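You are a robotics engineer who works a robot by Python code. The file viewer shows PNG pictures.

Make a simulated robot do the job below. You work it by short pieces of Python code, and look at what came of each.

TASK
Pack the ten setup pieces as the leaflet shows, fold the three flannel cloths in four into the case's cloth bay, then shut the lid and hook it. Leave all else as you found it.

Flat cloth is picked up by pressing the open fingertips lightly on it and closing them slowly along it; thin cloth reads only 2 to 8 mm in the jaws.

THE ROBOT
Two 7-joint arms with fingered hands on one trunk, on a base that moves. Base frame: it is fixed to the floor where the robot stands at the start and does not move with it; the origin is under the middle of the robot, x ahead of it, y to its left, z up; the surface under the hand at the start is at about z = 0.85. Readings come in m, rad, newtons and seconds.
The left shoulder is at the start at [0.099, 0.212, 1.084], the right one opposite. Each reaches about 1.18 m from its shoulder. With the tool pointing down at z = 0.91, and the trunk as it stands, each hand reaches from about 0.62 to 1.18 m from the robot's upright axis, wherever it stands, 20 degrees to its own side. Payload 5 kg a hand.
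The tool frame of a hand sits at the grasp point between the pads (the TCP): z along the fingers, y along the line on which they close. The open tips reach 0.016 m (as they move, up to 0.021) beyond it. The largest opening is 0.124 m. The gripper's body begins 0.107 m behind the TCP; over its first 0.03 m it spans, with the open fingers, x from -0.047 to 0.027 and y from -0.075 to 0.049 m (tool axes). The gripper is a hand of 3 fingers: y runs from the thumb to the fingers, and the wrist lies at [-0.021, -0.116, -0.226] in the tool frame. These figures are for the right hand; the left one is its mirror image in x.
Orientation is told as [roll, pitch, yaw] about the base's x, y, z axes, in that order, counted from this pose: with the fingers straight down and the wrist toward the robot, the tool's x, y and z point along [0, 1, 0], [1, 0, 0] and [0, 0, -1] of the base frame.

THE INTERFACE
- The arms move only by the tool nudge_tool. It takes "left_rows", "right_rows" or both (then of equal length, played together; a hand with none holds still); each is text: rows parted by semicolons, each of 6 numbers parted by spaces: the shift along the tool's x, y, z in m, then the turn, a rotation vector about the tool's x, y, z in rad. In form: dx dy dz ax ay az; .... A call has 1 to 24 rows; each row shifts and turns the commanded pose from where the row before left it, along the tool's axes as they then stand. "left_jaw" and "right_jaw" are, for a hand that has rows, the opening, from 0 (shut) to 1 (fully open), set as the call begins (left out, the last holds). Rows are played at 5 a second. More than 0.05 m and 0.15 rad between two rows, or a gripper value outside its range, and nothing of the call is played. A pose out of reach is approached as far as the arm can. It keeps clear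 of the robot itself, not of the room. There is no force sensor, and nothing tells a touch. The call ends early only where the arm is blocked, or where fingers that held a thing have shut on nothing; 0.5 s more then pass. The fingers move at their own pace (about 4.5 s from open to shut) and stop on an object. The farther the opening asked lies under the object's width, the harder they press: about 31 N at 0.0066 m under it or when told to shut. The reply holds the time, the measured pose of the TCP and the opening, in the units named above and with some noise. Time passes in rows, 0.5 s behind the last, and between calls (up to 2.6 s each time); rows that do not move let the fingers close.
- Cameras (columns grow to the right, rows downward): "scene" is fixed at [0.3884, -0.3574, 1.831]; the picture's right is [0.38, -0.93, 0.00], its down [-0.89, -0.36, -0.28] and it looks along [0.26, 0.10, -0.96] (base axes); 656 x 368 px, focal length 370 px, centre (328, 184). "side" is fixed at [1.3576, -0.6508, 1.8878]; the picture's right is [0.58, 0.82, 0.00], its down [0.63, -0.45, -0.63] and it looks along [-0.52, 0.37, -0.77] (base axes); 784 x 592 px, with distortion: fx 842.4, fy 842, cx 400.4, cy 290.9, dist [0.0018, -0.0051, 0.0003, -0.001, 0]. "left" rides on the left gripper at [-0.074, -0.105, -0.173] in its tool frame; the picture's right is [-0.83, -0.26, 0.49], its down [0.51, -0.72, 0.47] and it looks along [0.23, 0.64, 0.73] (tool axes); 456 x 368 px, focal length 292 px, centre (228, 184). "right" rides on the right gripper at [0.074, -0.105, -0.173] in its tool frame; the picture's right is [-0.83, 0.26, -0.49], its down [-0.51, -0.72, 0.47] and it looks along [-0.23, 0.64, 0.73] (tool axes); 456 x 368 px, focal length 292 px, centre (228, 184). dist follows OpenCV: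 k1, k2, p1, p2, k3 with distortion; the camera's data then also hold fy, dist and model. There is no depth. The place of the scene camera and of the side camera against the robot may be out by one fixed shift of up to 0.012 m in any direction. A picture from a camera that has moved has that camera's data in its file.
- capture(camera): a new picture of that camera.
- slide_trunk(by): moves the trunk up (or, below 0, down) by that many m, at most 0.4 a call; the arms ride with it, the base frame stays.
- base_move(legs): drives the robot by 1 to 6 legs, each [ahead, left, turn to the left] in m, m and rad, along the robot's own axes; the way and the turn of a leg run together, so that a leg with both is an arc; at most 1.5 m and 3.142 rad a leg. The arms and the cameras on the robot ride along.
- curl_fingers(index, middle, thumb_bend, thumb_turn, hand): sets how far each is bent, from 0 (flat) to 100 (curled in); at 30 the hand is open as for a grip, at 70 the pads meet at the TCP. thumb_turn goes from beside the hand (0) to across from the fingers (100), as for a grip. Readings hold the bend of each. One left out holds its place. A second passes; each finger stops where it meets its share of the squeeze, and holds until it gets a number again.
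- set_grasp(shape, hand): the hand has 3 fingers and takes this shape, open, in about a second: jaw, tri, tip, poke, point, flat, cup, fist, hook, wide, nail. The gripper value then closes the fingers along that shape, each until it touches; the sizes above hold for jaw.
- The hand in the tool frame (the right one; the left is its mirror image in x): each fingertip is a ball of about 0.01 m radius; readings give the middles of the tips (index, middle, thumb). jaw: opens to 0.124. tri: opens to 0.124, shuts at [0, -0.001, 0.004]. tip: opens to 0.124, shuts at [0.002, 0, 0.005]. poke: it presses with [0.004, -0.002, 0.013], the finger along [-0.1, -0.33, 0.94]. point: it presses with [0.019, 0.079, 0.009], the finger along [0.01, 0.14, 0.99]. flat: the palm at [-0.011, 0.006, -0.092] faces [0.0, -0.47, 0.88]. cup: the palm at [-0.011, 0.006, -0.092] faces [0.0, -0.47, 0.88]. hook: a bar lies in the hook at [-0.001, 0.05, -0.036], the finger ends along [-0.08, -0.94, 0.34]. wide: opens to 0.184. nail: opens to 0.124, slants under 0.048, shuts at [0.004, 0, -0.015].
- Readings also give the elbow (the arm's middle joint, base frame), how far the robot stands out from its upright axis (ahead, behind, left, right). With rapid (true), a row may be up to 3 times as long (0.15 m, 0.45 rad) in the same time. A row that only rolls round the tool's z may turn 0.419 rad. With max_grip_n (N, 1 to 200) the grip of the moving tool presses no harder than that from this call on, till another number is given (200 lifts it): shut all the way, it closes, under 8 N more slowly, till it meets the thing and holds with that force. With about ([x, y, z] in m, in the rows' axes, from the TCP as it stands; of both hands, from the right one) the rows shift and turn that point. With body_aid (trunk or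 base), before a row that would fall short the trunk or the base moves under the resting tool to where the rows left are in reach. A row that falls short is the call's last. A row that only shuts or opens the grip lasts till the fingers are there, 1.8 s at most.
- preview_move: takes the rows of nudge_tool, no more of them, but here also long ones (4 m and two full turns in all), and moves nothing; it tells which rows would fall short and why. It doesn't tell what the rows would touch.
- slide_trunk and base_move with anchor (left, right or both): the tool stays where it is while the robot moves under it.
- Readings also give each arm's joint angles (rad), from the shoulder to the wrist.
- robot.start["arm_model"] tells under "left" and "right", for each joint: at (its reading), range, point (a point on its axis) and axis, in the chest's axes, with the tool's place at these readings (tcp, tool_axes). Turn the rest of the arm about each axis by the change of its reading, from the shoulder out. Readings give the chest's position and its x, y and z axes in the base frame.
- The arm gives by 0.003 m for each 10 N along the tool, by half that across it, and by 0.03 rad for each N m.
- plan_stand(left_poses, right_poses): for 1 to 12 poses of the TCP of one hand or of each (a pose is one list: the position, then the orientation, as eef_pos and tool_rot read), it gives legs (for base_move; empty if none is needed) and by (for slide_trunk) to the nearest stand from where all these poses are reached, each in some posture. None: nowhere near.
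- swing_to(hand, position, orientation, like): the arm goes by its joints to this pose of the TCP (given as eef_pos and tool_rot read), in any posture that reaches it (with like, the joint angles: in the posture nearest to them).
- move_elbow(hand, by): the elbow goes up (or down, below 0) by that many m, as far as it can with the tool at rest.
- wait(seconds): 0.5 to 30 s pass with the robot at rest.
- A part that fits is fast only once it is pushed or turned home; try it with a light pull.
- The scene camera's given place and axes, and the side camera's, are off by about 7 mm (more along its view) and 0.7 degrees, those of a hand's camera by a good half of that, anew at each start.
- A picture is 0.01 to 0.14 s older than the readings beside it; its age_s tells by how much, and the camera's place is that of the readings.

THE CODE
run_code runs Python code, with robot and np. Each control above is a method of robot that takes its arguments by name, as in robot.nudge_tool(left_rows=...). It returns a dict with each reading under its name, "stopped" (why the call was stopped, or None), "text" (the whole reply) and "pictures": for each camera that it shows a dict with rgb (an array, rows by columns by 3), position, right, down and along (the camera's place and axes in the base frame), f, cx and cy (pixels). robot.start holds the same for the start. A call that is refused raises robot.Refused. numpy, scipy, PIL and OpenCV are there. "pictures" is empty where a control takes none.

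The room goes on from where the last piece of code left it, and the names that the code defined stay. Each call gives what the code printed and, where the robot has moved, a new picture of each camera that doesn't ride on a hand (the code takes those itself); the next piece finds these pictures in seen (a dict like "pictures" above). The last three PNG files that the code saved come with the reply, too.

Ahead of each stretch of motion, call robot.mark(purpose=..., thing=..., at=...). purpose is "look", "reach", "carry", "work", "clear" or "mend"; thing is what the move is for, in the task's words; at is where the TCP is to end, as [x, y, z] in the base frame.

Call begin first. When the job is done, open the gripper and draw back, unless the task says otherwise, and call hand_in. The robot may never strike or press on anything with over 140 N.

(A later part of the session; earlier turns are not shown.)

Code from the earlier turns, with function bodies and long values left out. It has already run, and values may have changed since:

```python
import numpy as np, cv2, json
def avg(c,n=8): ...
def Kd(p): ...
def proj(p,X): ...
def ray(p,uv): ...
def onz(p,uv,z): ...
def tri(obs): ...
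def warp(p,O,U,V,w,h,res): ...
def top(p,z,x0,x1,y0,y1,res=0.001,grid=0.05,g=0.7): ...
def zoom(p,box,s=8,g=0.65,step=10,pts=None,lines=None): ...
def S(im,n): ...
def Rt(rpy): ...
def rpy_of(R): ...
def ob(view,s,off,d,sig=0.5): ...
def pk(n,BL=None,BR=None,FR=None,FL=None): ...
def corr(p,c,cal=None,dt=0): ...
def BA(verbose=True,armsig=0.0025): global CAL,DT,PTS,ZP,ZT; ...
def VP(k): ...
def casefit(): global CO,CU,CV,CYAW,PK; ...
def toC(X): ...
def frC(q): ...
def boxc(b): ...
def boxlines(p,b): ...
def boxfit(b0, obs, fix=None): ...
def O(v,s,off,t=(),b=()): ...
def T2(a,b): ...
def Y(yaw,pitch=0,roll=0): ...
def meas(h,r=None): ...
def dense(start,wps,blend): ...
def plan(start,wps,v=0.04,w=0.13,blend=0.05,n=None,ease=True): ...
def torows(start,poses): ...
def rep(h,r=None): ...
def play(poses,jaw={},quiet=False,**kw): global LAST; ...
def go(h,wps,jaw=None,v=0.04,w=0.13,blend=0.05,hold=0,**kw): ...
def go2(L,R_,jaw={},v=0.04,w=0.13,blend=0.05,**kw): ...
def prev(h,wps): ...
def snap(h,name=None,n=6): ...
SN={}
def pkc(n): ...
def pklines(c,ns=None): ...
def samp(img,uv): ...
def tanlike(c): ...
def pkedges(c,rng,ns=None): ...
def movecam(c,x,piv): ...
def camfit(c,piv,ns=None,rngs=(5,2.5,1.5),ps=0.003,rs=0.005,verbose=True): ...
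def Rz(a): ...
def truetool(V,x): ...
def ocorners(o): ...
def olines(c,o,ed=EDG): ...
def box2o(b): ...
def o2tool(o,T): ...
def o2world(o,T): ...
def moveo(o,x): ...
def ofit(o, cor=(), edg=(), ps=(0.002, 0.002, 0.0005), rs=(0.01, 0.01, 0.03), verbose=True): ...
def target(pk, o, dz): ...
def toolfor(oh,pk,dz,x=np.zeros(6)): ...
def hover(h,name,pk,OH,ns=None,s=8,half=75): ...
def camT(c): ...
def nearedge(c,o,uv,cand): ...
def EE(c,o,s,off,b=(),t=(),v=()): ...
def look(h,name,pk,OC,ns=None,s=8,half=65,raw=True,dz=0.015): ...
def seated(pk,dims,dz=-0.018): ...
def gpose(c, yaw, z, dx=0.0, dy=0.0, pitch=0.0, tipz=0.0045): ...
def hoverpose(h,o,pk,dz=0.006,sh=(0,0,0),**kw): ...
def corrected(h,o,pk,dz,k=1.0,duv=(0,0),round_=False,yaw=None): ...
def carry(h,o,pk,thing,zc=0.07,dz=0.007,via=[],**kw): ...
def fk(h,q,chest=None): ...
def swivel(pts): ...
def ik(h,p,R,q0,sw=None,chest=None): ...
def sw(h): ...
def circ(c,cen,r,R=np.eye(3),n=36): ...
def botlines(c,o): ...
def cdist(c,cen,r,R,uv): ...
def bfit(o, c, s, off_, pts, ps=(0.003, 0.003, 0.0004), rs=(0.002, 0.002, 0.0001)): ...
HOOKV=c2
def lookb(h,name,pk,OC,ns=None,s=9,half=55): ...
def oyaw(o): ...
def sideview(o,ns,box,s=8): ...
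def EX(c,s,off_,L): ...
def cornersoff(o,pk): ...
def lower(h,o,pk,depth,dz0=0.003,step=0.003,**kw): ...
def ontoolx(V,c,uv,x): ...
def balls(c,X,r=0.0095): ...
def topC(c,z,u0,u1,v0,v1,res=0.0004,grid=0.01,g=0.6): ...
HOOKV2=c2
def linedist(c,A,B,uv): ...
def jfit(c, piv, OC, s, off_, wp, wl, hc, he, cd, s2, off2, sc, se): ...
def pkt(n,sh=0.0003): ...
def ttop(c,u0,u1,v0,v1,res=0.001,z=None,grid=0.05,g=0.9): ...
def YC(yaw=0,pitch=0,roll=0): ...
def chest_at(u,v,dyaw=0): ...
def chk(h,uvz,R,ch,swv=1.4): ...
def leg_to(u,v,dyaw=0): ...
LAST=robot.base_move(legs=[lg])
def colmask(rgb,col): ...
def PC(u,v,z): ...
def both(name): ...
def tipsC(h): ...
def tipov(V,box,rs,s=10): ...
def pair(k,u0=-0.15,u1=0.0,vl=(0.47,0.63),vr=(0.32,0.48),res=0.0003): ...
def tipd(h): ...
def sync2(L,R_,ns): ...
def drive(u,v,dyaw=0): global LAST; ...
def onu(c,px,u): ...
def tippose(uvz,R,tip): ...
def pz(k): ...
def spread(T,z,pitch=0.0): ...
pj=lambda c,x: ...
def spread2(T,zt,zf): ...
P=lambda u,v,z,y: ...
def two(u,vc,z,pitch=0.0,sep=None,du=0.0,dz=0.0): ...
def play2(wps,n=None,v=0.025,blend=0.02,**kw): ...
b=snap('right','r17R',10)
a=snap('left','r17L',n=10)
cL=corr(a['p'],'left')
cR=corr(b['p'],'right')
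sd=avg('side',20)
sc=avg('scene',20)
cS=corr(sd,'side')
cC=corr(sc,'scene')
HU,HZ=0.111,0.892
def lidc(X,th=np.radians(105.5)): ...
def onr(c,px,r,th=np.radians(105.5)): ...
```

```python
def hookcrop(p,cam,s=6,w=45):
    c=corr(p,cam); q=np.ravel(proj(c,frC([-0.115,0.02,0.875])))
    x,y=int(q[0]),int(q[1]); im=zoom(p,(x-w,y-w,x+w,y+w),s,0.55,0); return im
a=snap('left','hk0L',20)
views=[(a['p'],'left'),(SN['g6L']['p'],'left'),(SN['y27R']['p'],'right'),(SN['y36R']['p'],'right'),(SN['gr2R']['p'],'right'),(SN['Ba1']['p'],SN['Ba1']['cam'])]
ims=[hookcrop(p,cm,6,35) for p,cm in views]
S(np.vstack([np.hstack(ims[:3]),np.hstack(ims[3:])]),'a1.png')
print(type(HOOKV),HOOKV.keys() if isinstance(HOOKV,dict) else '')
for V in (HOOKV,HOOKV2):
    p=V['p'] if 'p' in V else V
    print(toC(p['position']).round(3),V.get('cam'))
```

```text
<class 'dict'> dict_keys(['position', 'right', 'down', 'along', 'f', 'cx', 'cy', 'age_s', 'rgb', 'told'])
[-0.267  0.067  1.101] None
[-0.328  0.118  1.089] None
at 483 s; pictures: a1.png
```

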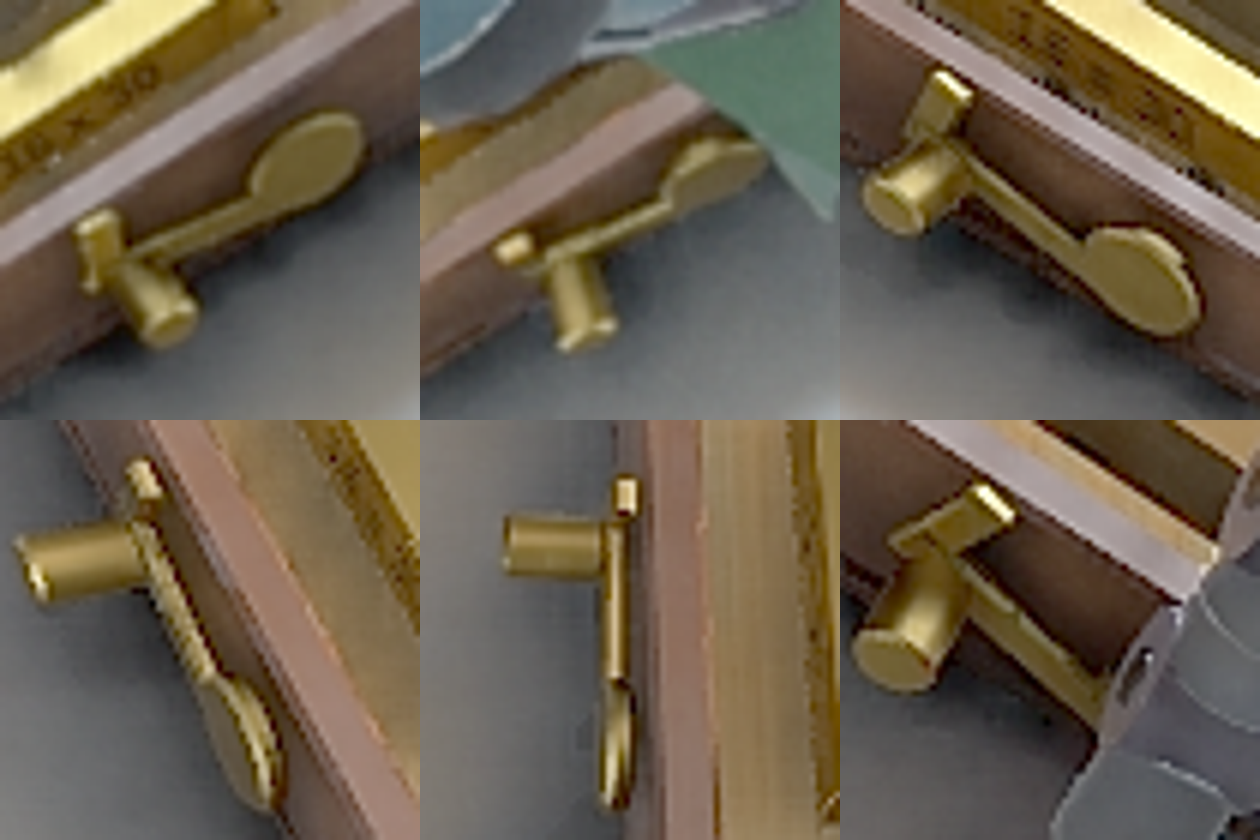

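```python
def org(p,cam,w=35):
    c=corr(p,cam); q=np.ravel(proj(c,frC([-0.115,0.02,0.875]))); return c,np.array([int(q[0])-w,int(q[1])-w])
O=[org(p,cm) for p,cm in views]
pp={'disc':{0:(306,165),2:(303,283),3:(240,322),4:(195,325)},'knob':{0:(172,324),1:(167,336),2:(52,208),3:(30,148),4:(85,125),5:(55,238)},'beak':{0:(97,218),1:(95,246),2:(112,85),3:(145,62),4:(206,75),5:(152,85)}}
for k,d in pp.items():
    X,r=tri([(O[i][0],O[i][1]+np.array(q)/6) for i,q in d.items()]); print(k,toC(X).round(4),np.round(r,1).tolist())
Lc=0.054
def lidpt(r,h,th): return np.array([HU-r*np.cos(th)+h*np.sin(th),HZ+r*np.sin(th)+h*np.cos(th)])
TV=-0.090
def by_thumb(th,p,r=0.233,h=0.007):
    q=lidpt(r,h,np.radians(th)); return tippose([q[0],TV,q[1]],YC(0,np.radians(p)),[0,-Lc/2-0.001,0.004])
def by_finger(th,p,r=0.231,h=0.0356):
    q=lidpt(r,h,np.radians(th)); return tippose([q[0],TV,q[1]],YC(0,np.radians(p)),[0,Lc/2-0.001,0.005])
W=[(PC(0.15,TV,1.16),YC(0,0.0)),by_finger(105.5,5,0.255,0.043),by_finger(105.5,5,0.232,0.043),by_finger(95,5),by_thumb(82,4,h=-0.004)]+[by_thumb(t,np.interp(t,[0,80],[-50,3])) for t in (70,55,40,25,10,0,-3)]
for w in W: print(toC(w[0]).round(3))
print(prev('left',W))
```

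```text
disc [-1.183e-01 -5.000e-04  8.748e-01] [[1.1, 0.4], [-0.2, -0.1], [0.7, -0.0], [0.4, -0.8]]
knob [-0.134   0.0382  0.8762] [[1.1, 0.2], [0.6, 1.1], [0.3, -0.6], [0.7, 0.3], [1.5, -1.4], [-0.2, 0.3]]
beak [-0.117   0.0388  0.8943] [[1.7, 0.7], [0.2, 1.0], [0.5, 0.1], [1.2, -0.6], [1.1, -1.2], [0.1, -0.3]]
[ 0.15 -0.09  1.16]
[ 0.195 -0.09   1.133]
[ 0.189 -0.09   1.111]
[ 0.141 -0.09   1.126]
[ 0.103 -0.09   1.124]
[ 0.066 -0.09   1.119]
[ 0.009 -0.09   1.097]
[-0.039 -0.09   1.062]
[-0.076 -0.09   1.016]
[-0.1   -0.09   0.961]
[-0.107 -0.09   0.923]
[-0.107 -0.09   0.911]
every row is in reach
left fingertips at the last pose, as now bent (base frame): [[0.746, -0.221, 0.937], [0.751, -0.199, 0.937], [0.697, -0.2, 0.878]]
at 483 s; pictures: scene, side
```

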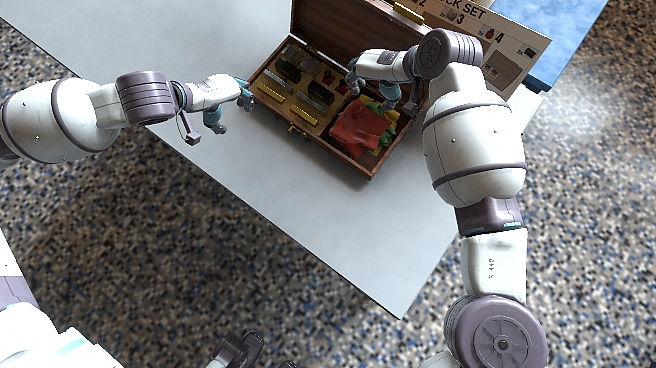

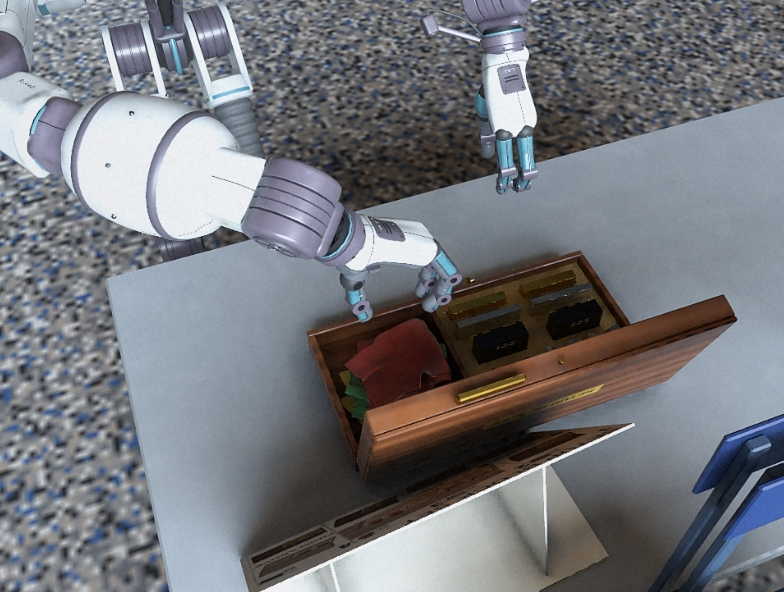

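```python
robot.mark(purpose='reach',thing="case's lid",at=list(W[2][0]))
L=[(PC(-0.03,0.02,1.13),YC(-0.03,0.0)),(PC(0.13,-0.075,1.16),YC(0,0.03)),(PC(0.192,TV,1.143),YC(0,np.radians(5)))]
Rr=[(PC(-0.05,-0.27,1.05),YC(1.25)),(PC(-0.14,-0.36,1.02),YC(0.8))]
go2(L,Rr,{'left':0.0325},v=0.04,w=0.12,blend=0.06)
print(tipsC('left'))
a,b=both('l0'); sd=avg('side',6)
S(zoom(a['p'],(150,150,400,368),4,0.6,10),'a1.png')
S(zoom(sd,(420,300,590,425),6,0.6,10),'a2.png')
```

```text
left pos [ 1.0091 -0.2792  1.1424] rpy [-0.003, 0.089, -0.248] err mm [-0.3  0.8 -0.6] rot err [-0.002  0.002  0.002] gap 0.0342 tips [[-0.008, 0.0267, 0.0049], [0.015, 0.0262, 0.0036], [0.0, -0.0267, 0.0028]] q [2.197, 0.178, -1.122, 0.487, 1.054, -1.332, 0.262] elb [0.534, -0.0558, 1.2589]
right pos [ 0.621  -0.4586  1.0201] rpy [-0.002, -0.002, 0.553] err mm [-0.1  1.2  0.1] rot err [-0.001 -0.003  0.002] gap 0.0588 tips [[0.0095, 0.0392, 0.0057], [-0.0158, 0.0398, 0.0053], [-0.0003, -0.042, 0.0038]] q [2.536, 0.843, -2.025, 1.92, 1.627, -0.737, 0.288] elb [0.1912, -0.808, 1.3269]
[[ 0.2176289  -0.09725199  1.13517016]
 [ 0.21720956 -0.07424873  1.13644072]
 [ 0.16461413 -0.08931654  1.14198426]]
at 487 s; pictures: scene, side, h.png, a1.png, a2.png
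```

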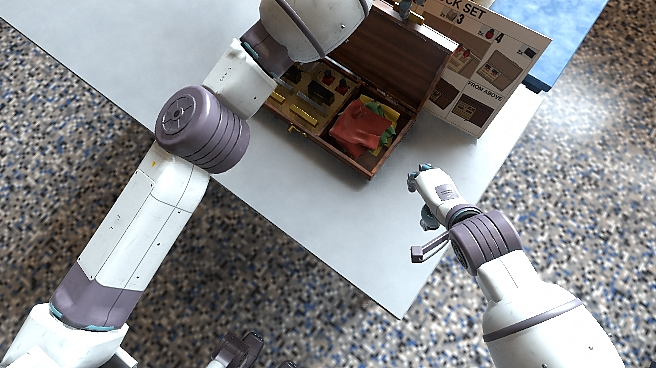

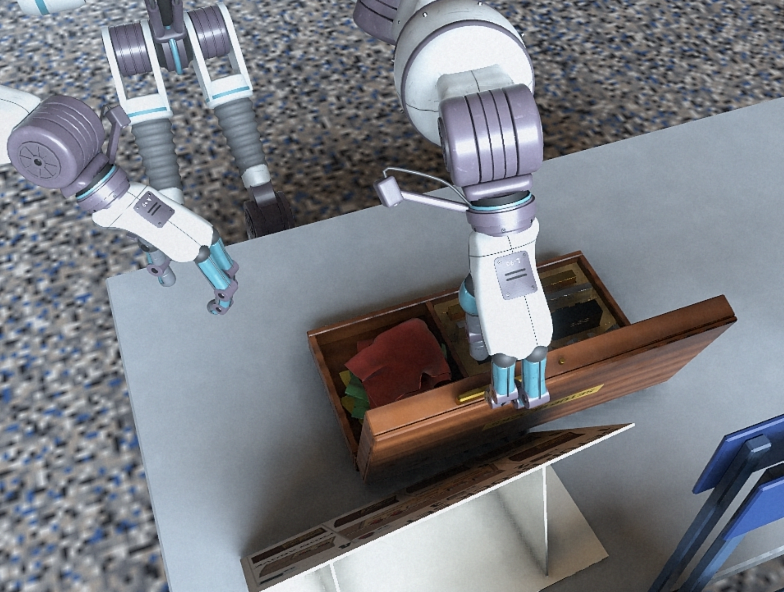

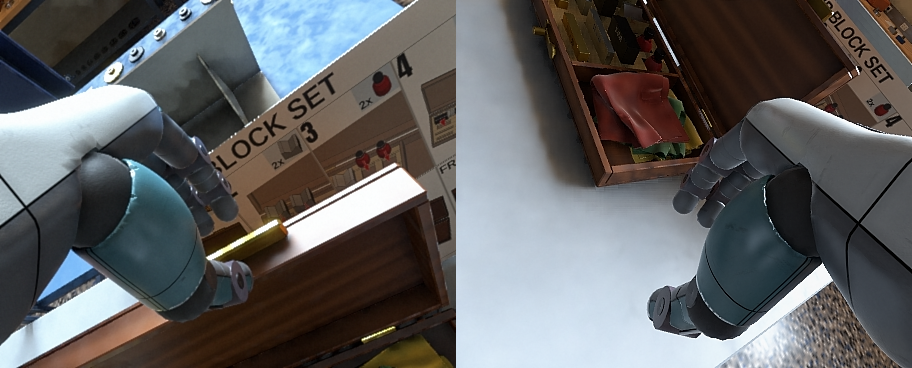

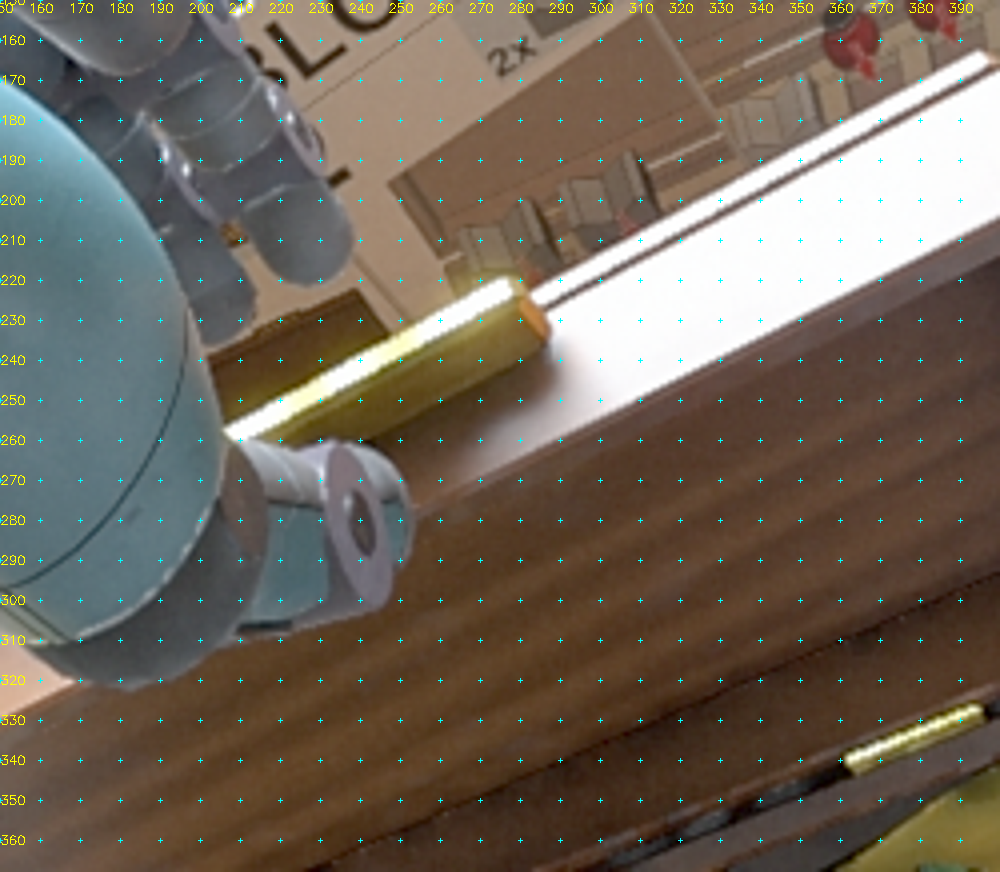

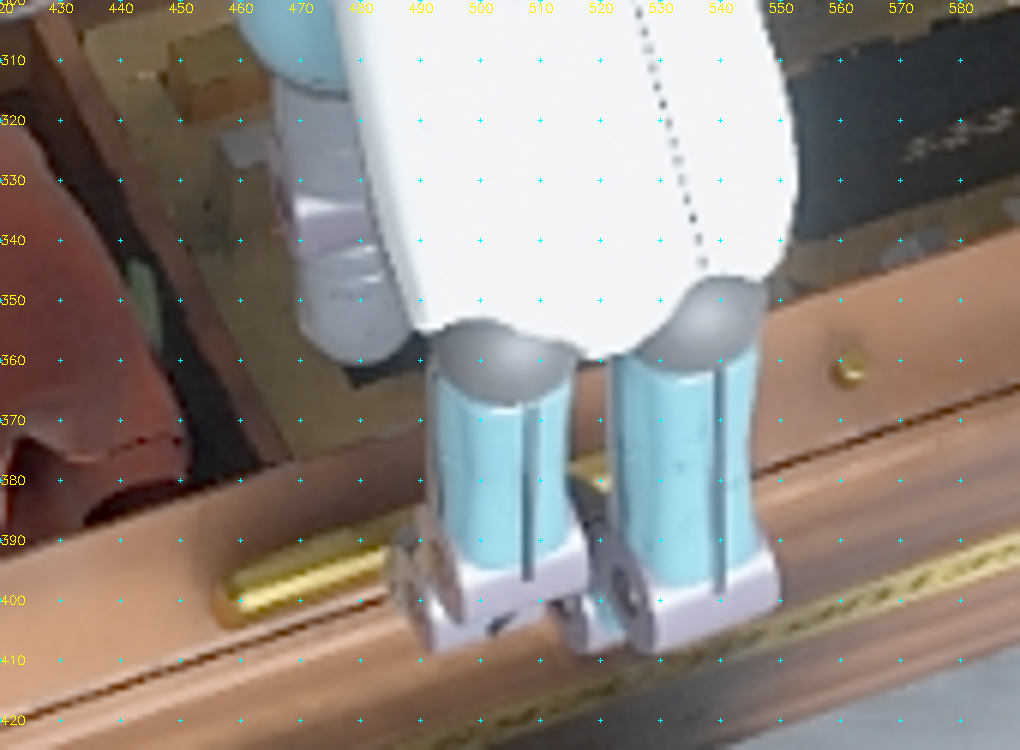

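```python
cL=corr(a['p'],'left'); cS=corr(sd,'side'); cC=corr(sc,'scene')
print(pj(cL,[0.1932,-0.1308,1.1189]), 'seen ~ (280,223)')
X,r=tri([(cL,(280,222.5)),(cS,(457.5,394.5)),(cC,(424,20.5))]); print(toC(X).round(4),np.round(r,1).tolist())
print('thumb in side',pj(cS,tipsC('left')[2]),'seen ~(480,351)')
q=lidpt(0.2195,0.0186,np.radians(105.5)); print('tab base',pj(cL,[q[0],-0.131,q[1]]),'seen (286,237)')
q=lidpt(0.2195,0.0,np.radians(105.5)); print('rim edge',pj(cL,[q[0],-0.131,q[1]]),pj(cL,[q[0],-0.18,q[1]]),'seen line (270,270)-(400,204)')
```

```text
[284.67452642 221.11272374] seen ~ (280,223)
[ 0.1934 -0.1296  1.119 ] [[3.1, -0.9], [1.0, -0.2], [-0.4, -0.4]]
thumb in side [483.60850956 349.93000992] seen ~(480,351)
tab base [296.01272986 234.93490488] seen (286,237)
rim edge [304.68466832 254.16040612] [367.60110748 222.64273372] seen line (270,270)-(400,204)
at 487 s; pictures: none, as the robot has not moved
```

```python
go('left',[by_finger(105.5,5,0.2335,0.042)],v=0.012,quiet=True)
rep('left')
robot.mark(purpose='work',thing="case's lid",at=list(by_thumb(0,-50)[0]))
go('left',[by_finger(103,5,0.232),by_finger(97,5,0.231),by_finger(91,5,0.229,0.037)],v=0.013,blend=0.015)
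print(tipsC('left'))
a,b=both('l1'); sd=avg('side',4)
S(zoom(sd,(360,230,620,425),4,0.6,0),'a2.png')
```

```text
left pos [ 1.0061 -0.2793  1.1131] rpy [-0.002, 0.085, -0.246] err mm [ 0.1 -0.1  0.1] rot err [-0.002 -0.002  0.004] gap 0.0342 tips [[-0.008, 0.0267, 0.0049], [0.015, 0.0262, 0.0036], [0.0, -0.0267, 0.0028]] q [2.145, 0.223, -1.121, 0.59, 1.035, -1.325, 0.312] elb [0.539, -0.0349, 1.2339]
left pos [ 0.9463 -0.2635  1.1303] rpy [0.0, 0.077, -0.246] err mm [0.3 0.4 2.7] rot err [-0.003 -0.01   0.003] gap 0.0336 tips [[-0.0084, 0.0247, 0.0057], [0.0152, 0.0251, 0.005], [0.0, -0.0267, 0.0028]] q [2.101, 0.405, -1.131, 1.002, 1.04, -1.445, 0.508] elb [0.54, 0.051, 1.2121]
[[ 0.15094137 -0.0978736   1.12271687]
 [ 0.15131531 -0.07427222  1.12338402]
 [ 0.09988902 -0.08964387  1.12956217]]
at 490 s; pictures: scene, side, h.png, a2.png
```

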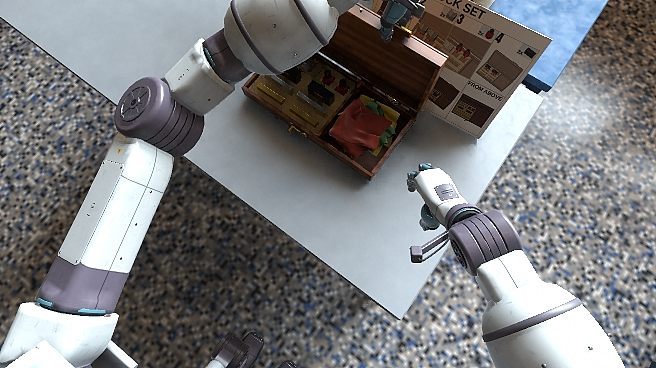

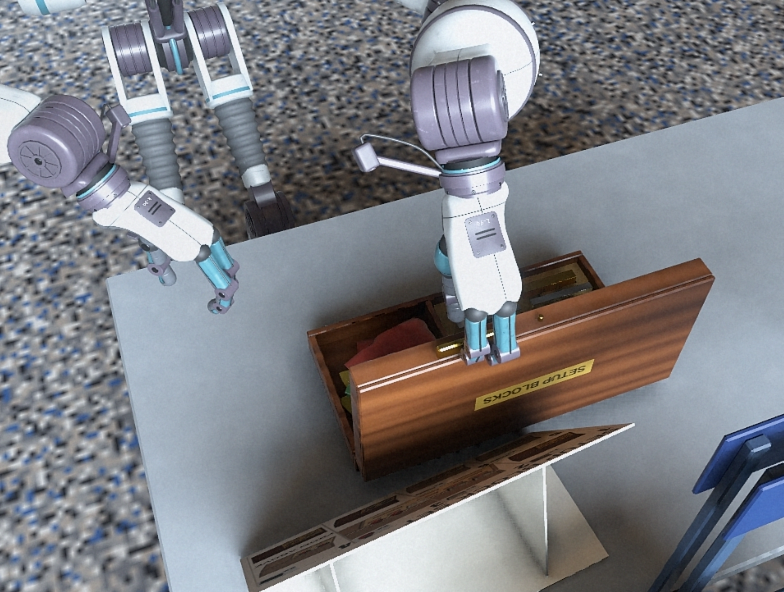

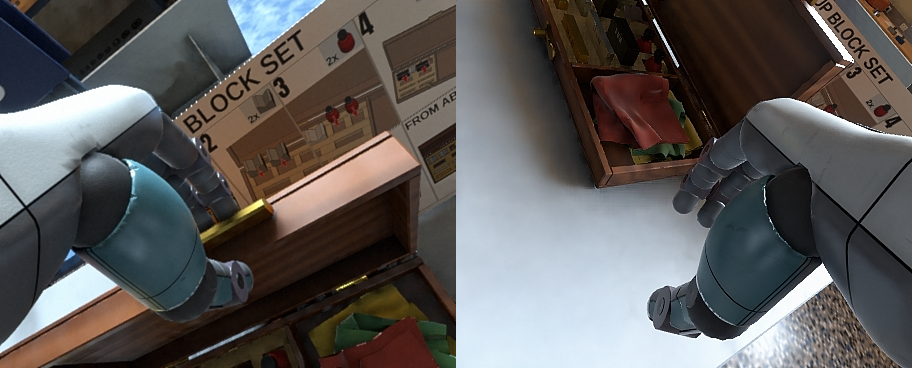

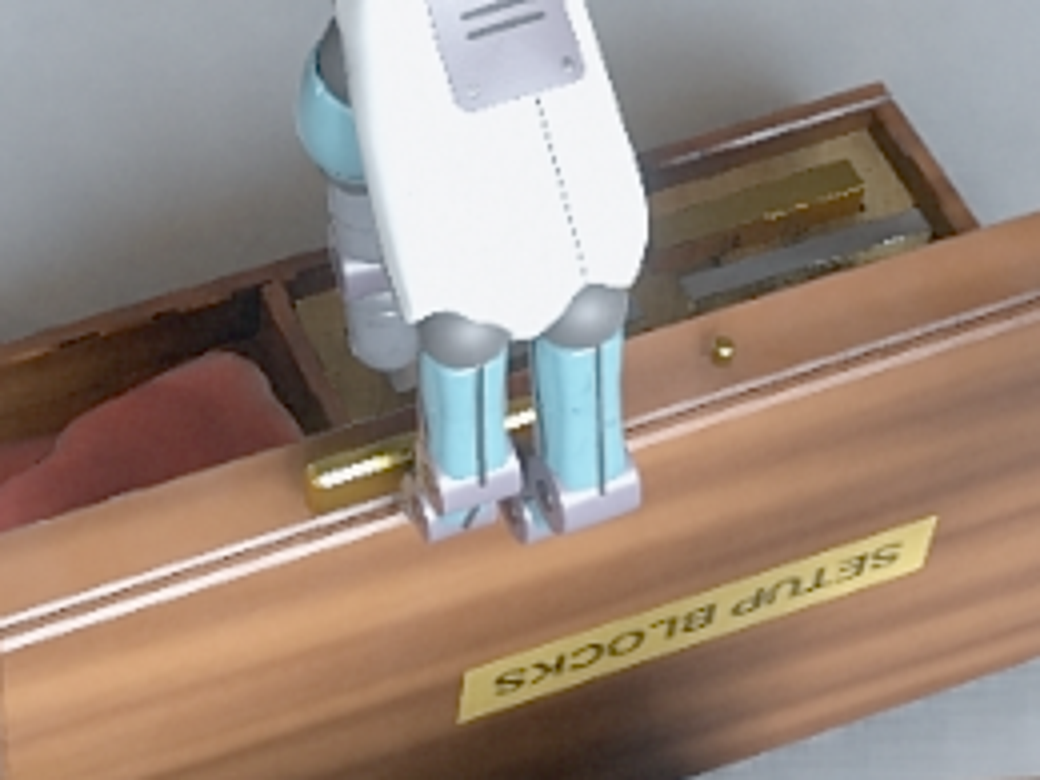

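```python
pit=lambda t: np.interp(t,[0,80,86],[-50,3,4])
arc=lambda ts,r=0.2345: [by_thumb(t,pit(t),r) for t in ts]
go('left',[by_thumb(82,3.5,0.238),by_thumb(77,pit(77),0.2365)]+arc([72,66,60,54,48]),v=0.016,w=0.06,blend=0.01)
print(tipsC('left'))
a,b=both('l2'); sd=avg('side',4)
S(zoom(a['p'],(150,150,400,368),4,0.6,0),'a1.png')
```

```text
left pos [ 0.8033 -0.2276  1.095 ] rpy [0.002, -0.335, -0.246] err mm [-5.2  1.3 11.5] rot err [-0.002 -0.017  0.004] gap 0.0333 tips [[-0.0081, 0.0252, 0.0053], [0.0165, 0.0236, 0.0023], [0.0, -0.0267, 0.0028]] q [1.88, 0.794, -1.127, 1.885, 0.684, -1.346, 0.997] elb [0.481, 0.2301, 1.132]
[[ 0.00486228 -0.09805536  1.09826432]
 [ 0.00226671 -0.07346993  1.10061798]
 [-0.04500659 -0.09012669  1.08357752]]
at 492 s; pictures: scene, side, h.png, a1.png
```

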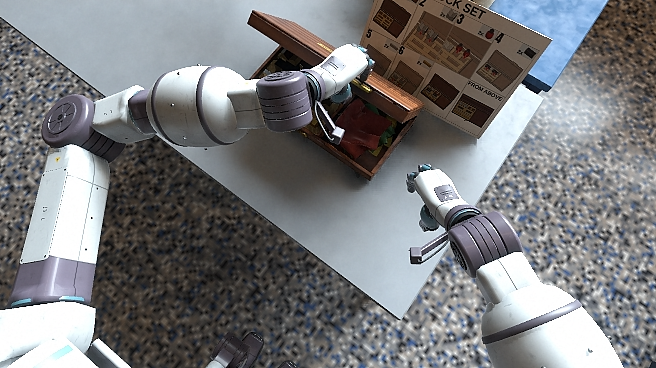

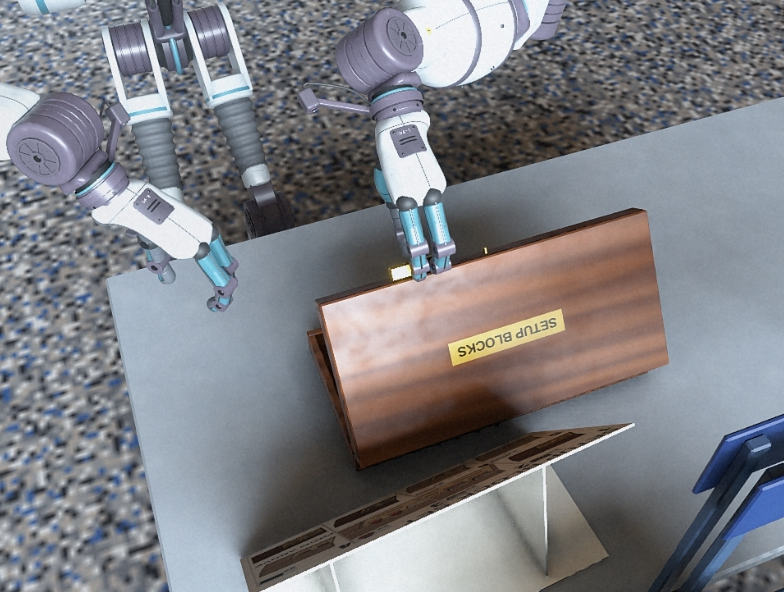

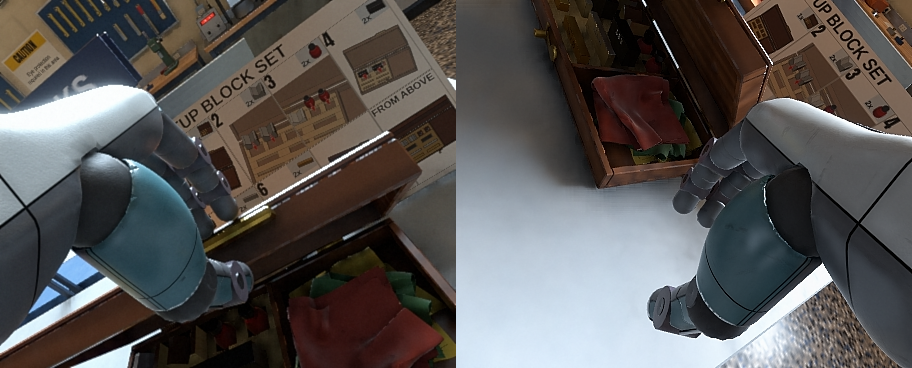

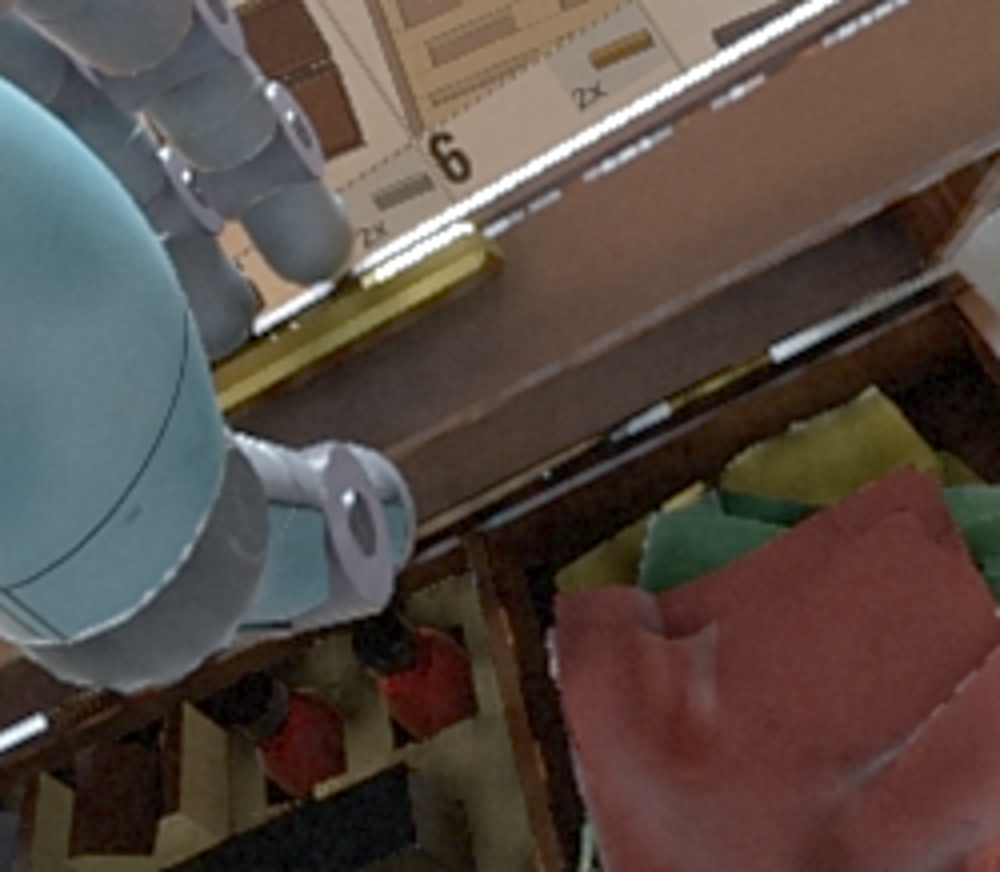

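```python
robot.mark(purpose='mend',thing="case's lid",at=list(by_finger(53.4,-32,0.232,0.039)[0]))
go('left',[by_finger(53.4,-26,0.2265,0.038),by_finger(53.4,-32,0.2315,0.039)],v=0.008,w=0.08,blend=0.005)
print(tipsC('left'),[lidc(frC(t),np.radians(53.4)).round(4) for t in tipsC('left')])
a,b=both('l3'); sd=avg('side',4)
S(zoom(a['p'],(150,150,400,368),4,0.6,0),'a1.png')
```

```text
left pos [ 0.8042 -0.2274  1.0916] rpy [0.0, -0.558, -0.254] err mm [0.6 0.2 0. ] rot err [ 0.     0.    -0.005] gap 0.0342 tips [[-0.0079, 0.0244, 0.0047], [0.0153, 0.0309, 0.0073], [0.0001, -0.029, 0.0039]] q [1.791, 0.848, -1.133, 1.998, 0.408, -1.234, 1.121] elb [0.4631, 0.254, 1.1081]
[[ 0.00326173 -0.09764341  1.10053249]
 [ 0.01026059 -0.0744758   1.10176856]
 [-0.04242412 -0.08943024  1.07293634]] [array([ 0.2316,  0.0378, -0.0976]), array([ 0.2285,  0.0442, -0.0745]), array([ 0.2367, -0.0153, -0.0894])]
at 494 s; pictures: scene, side, h.png, a1.png
```

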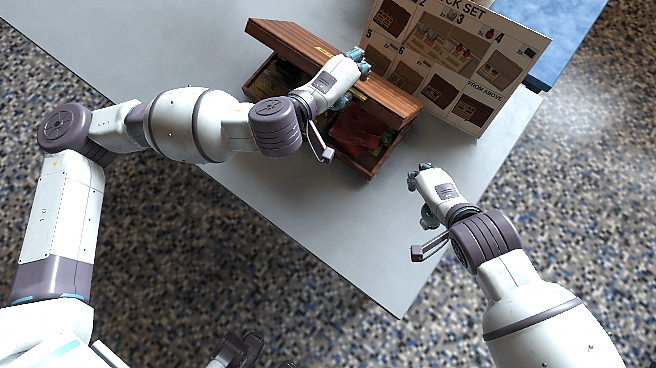

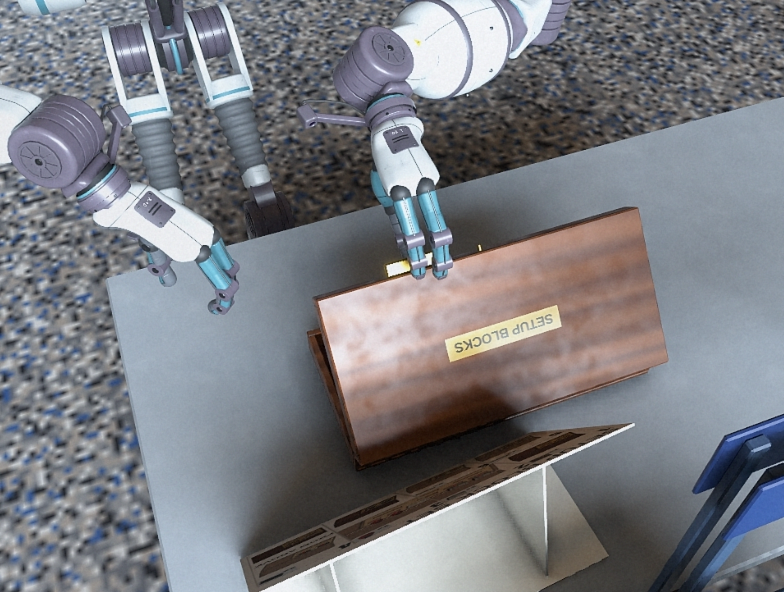

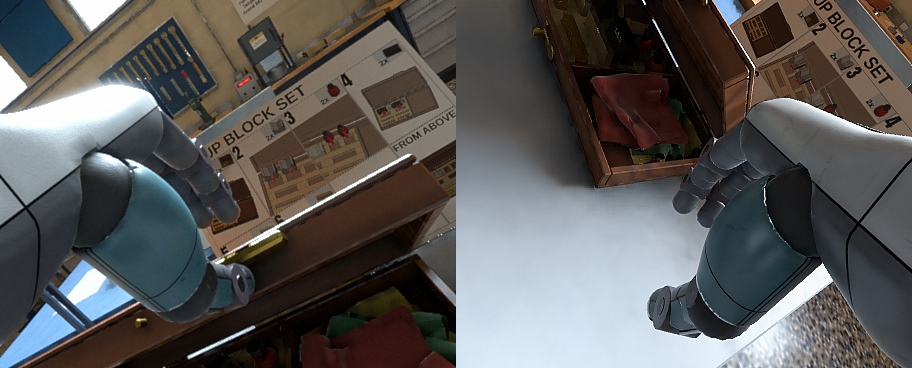

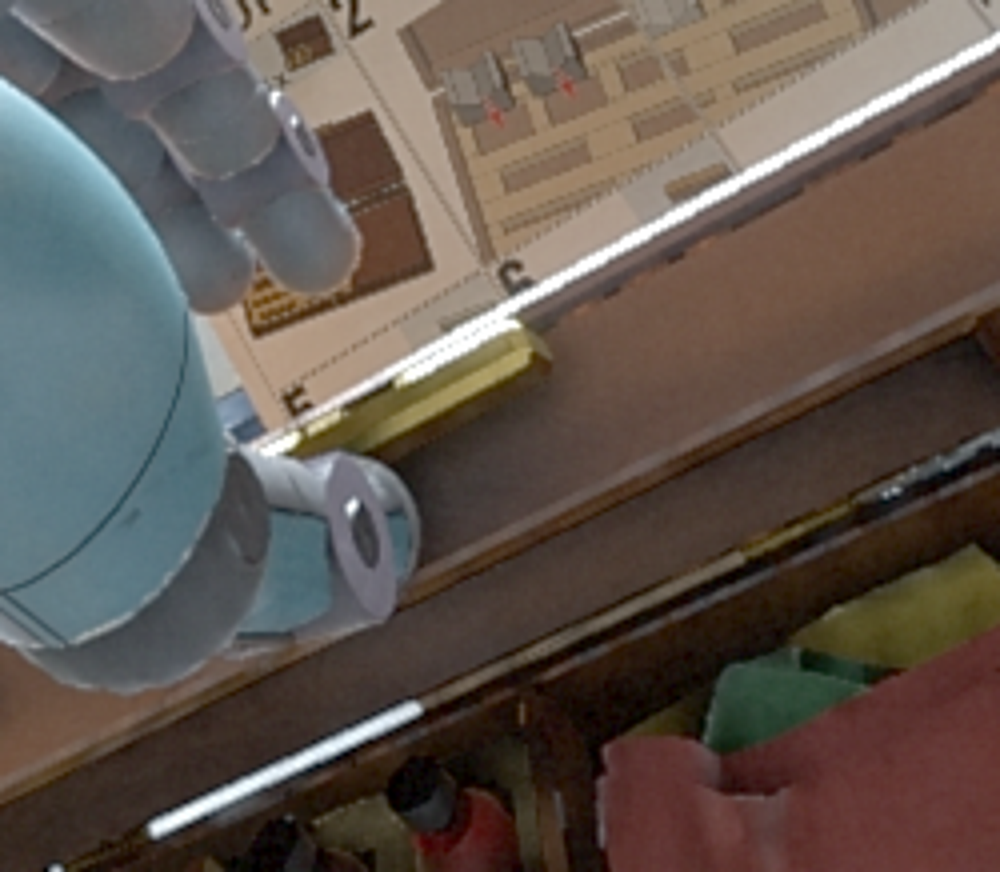

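```python
sd1=avg('side',10); sc1=avg('scene',10)
s0=SN['r5S']['p']; c0=SN['r5C']['p']
S(np.vstack([np.hstack([zoom(s0,(295,315,335,355),10,0.6,10),zoom(sd1,(295,315,335,355),10,0.6,10),zoom(s0,(340,445,380,485),10,0.6,10),zoom(sd1,(340,445,380,485),10,0.6,10)]),
 np.hstack([zoom(sc,(352,155,392,195),10,0.6,10),zoom(sc1,(352,155,392,195),10,0.6,10),zoom(sc,(232,70,272,110),10,0.6,10),zoom(sc1,(232,70,272,110),10,0.6,10)])]),'a1.png')
```

```text
at 494 s; pictures: a1.png
```

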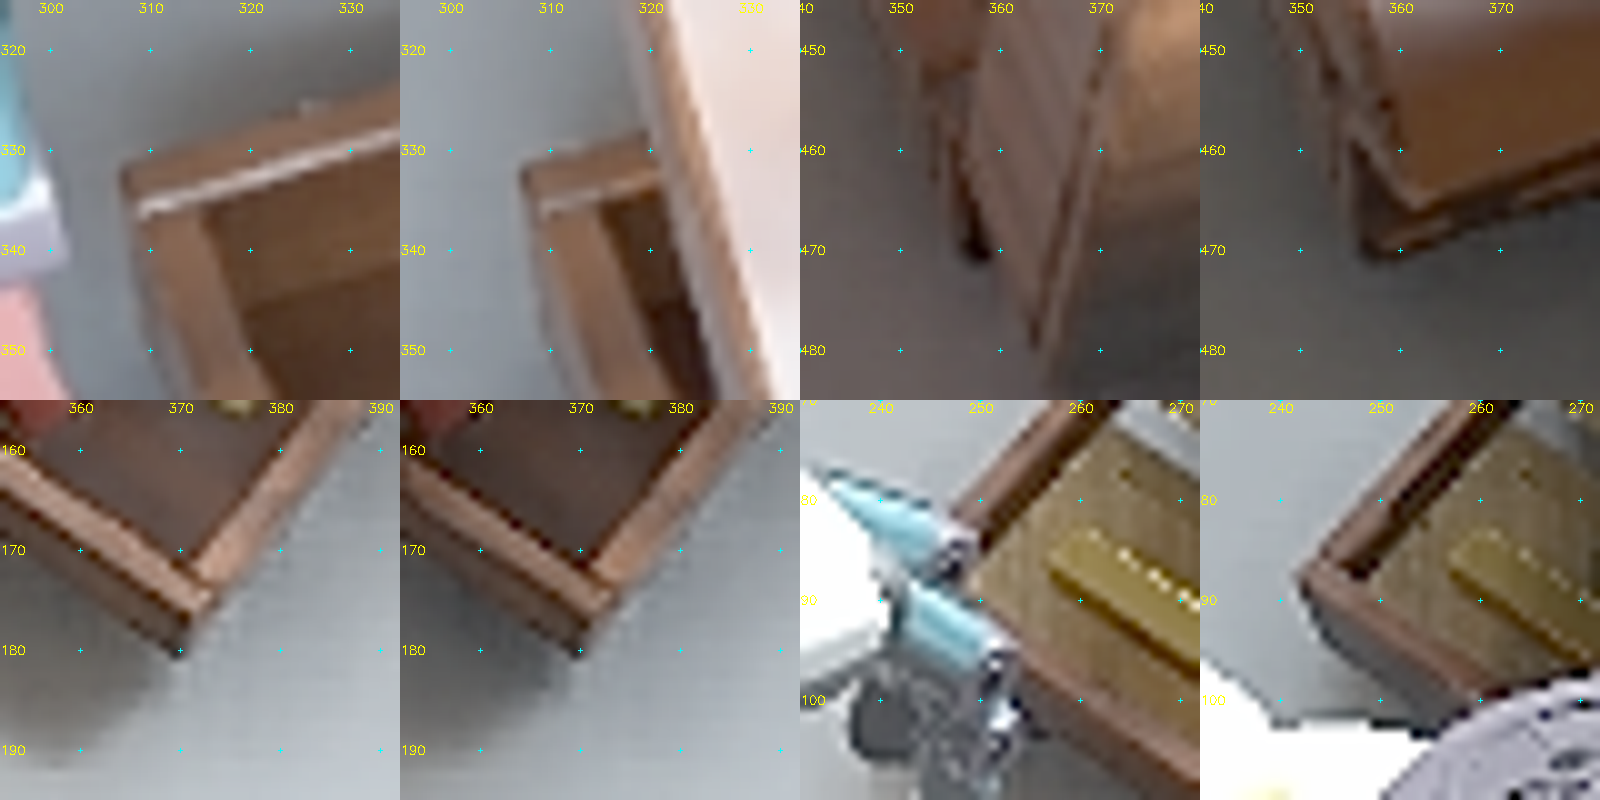

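```python
robot.mark(purpose='work',thing="case's lid",at=list(by_thumb(0,-50)[0]))
pit=lambda t: np.interp(t,[0,48],[-52,-32])
go('left',[by_thumb(t,pit(t),r) for t,r in [(44,0.2355),(38,0.2345),(32,0.234),(26,0.234),(20,0.234),(14,0.234),(8,0.234)]],v=0.016,w=0.06,blend=0.01)
print(tipsC('left'))
a,b=both('l4')
S(zoom(a['p'],(100,150,456,368),3,0.55,0),'a1.png')
S(zoom(b['p'],(60,0,300,200),4,0.5,0),'a2.png')
```

```text
left pos [ 0.7228 -0.2071  0.9546] rpy [-0.002, -0.848, -0.253] err mm [ 0.5 -0.2 -0.6] rot err [-0.001  0.002 -0.005] gap 0.0336 tips [[-0.0079, 0.0257, 0.0048], [0.0161, 0.0262, 0.0045], [0.0003, -0.0279, 0.0024]] q [1.428, 0.955, -1.232, 2.204, -0.333, -1.164, 1.499] elb [0.389, 0.3071, 1.0159]
[[-0.08322177 -0.09803436  0.97070928]
 [-0.08299208 -0.07403449  0.97125095]
 [-0.12043462 -0.08969317  0.93208819]]
at 497 s; pictures: scene, side, h.png, a1.png, a2.png
```

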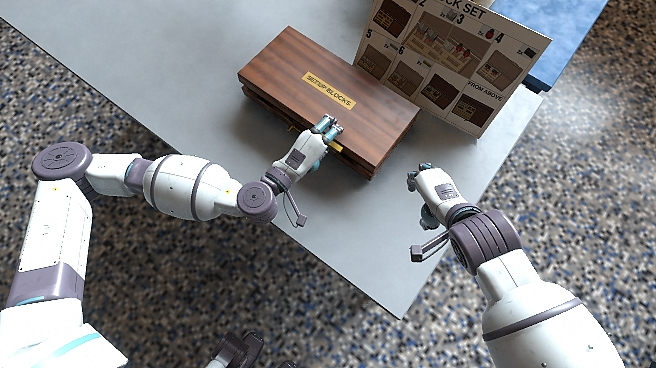

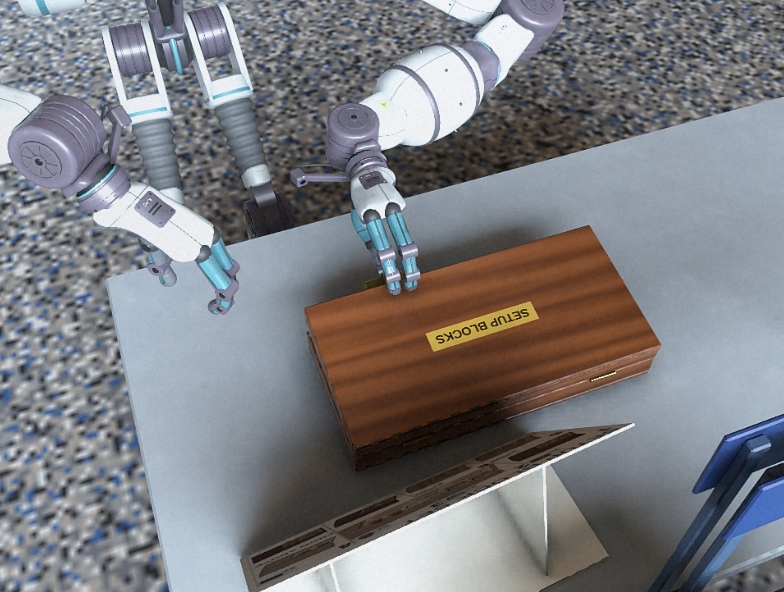

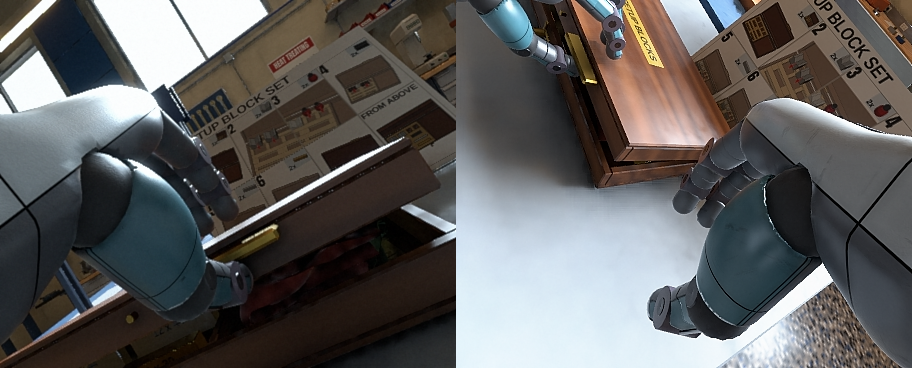

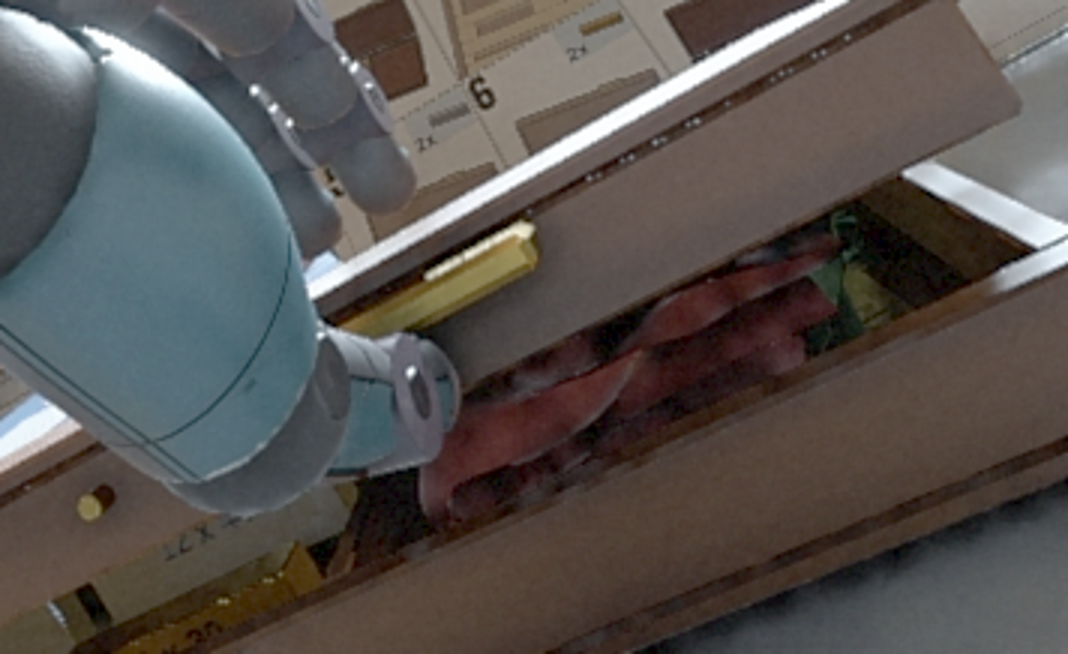

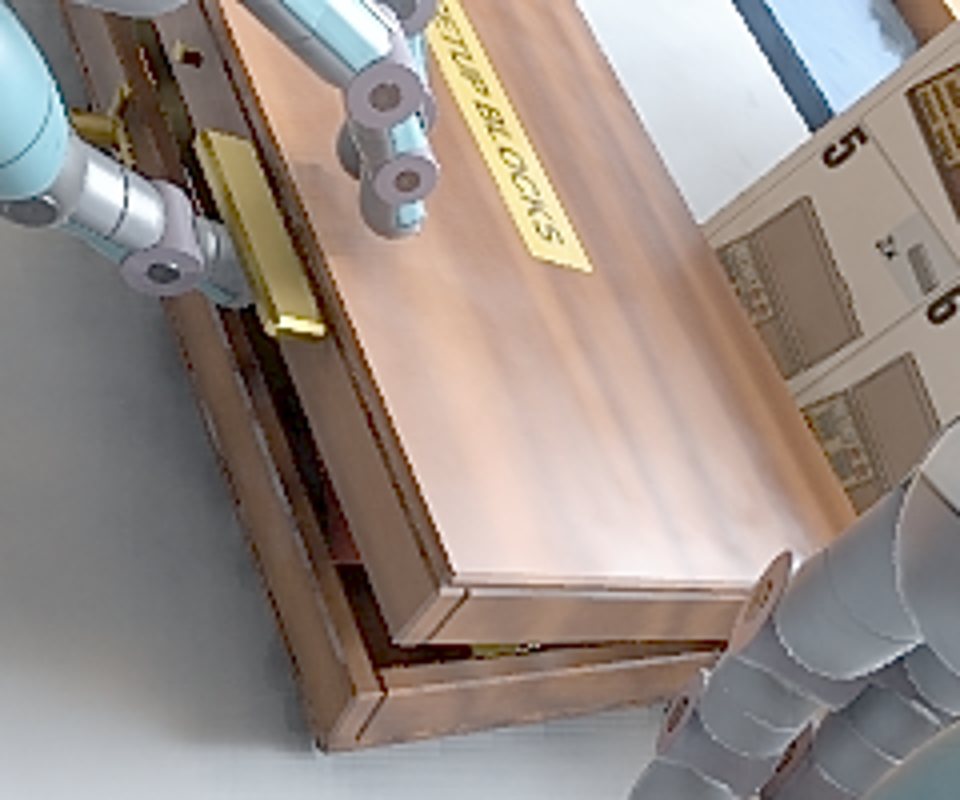

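```python
go('left',[by_thumb(4,-49.5,0.2345),by_thumb(-1.0,-50,0.235)],v=0.008,w=0.06,blend=0.005)
print(tipsC('left'),toC(LAST['left_elbow']))
a,b=both('l5')
S(zoom(a['p'],(60,130,456,368),2.7,0.5,0),'a1.png')
S(zoom(b['p'],(60,0,300,200),4,0.5,0),'a2.png')
```

```text
left pos [ 0.7176 -0.2055  0.9199] rpy [0.003, -0.869, -0.257] err mm [-0.   0.2  1. ] rot err [ 0.003  0.003 -0.005] gap 0.0324 tips [[-0.0079, 0.0257, 0.0048], [0.0163, 0.0269, 0.0054], [0.0, -0.0255, 0.0026]] q [1.367, 0.948, -1.253, 2.176, -0.449, -1.15, 1.555] elb [0.379, 0.307, 0.9992]
[[-0.08900035 -0.09782275  0.93641255]
 [-0.08763743 -0.0736308   0.93698849]
 [-0.12369127 -0.08966328  0.89874754]] [-0.56380882  0.32331658  0.9992    ]
at 498 s; pictures: scene, side, h.png, a1.png, a2.png
```

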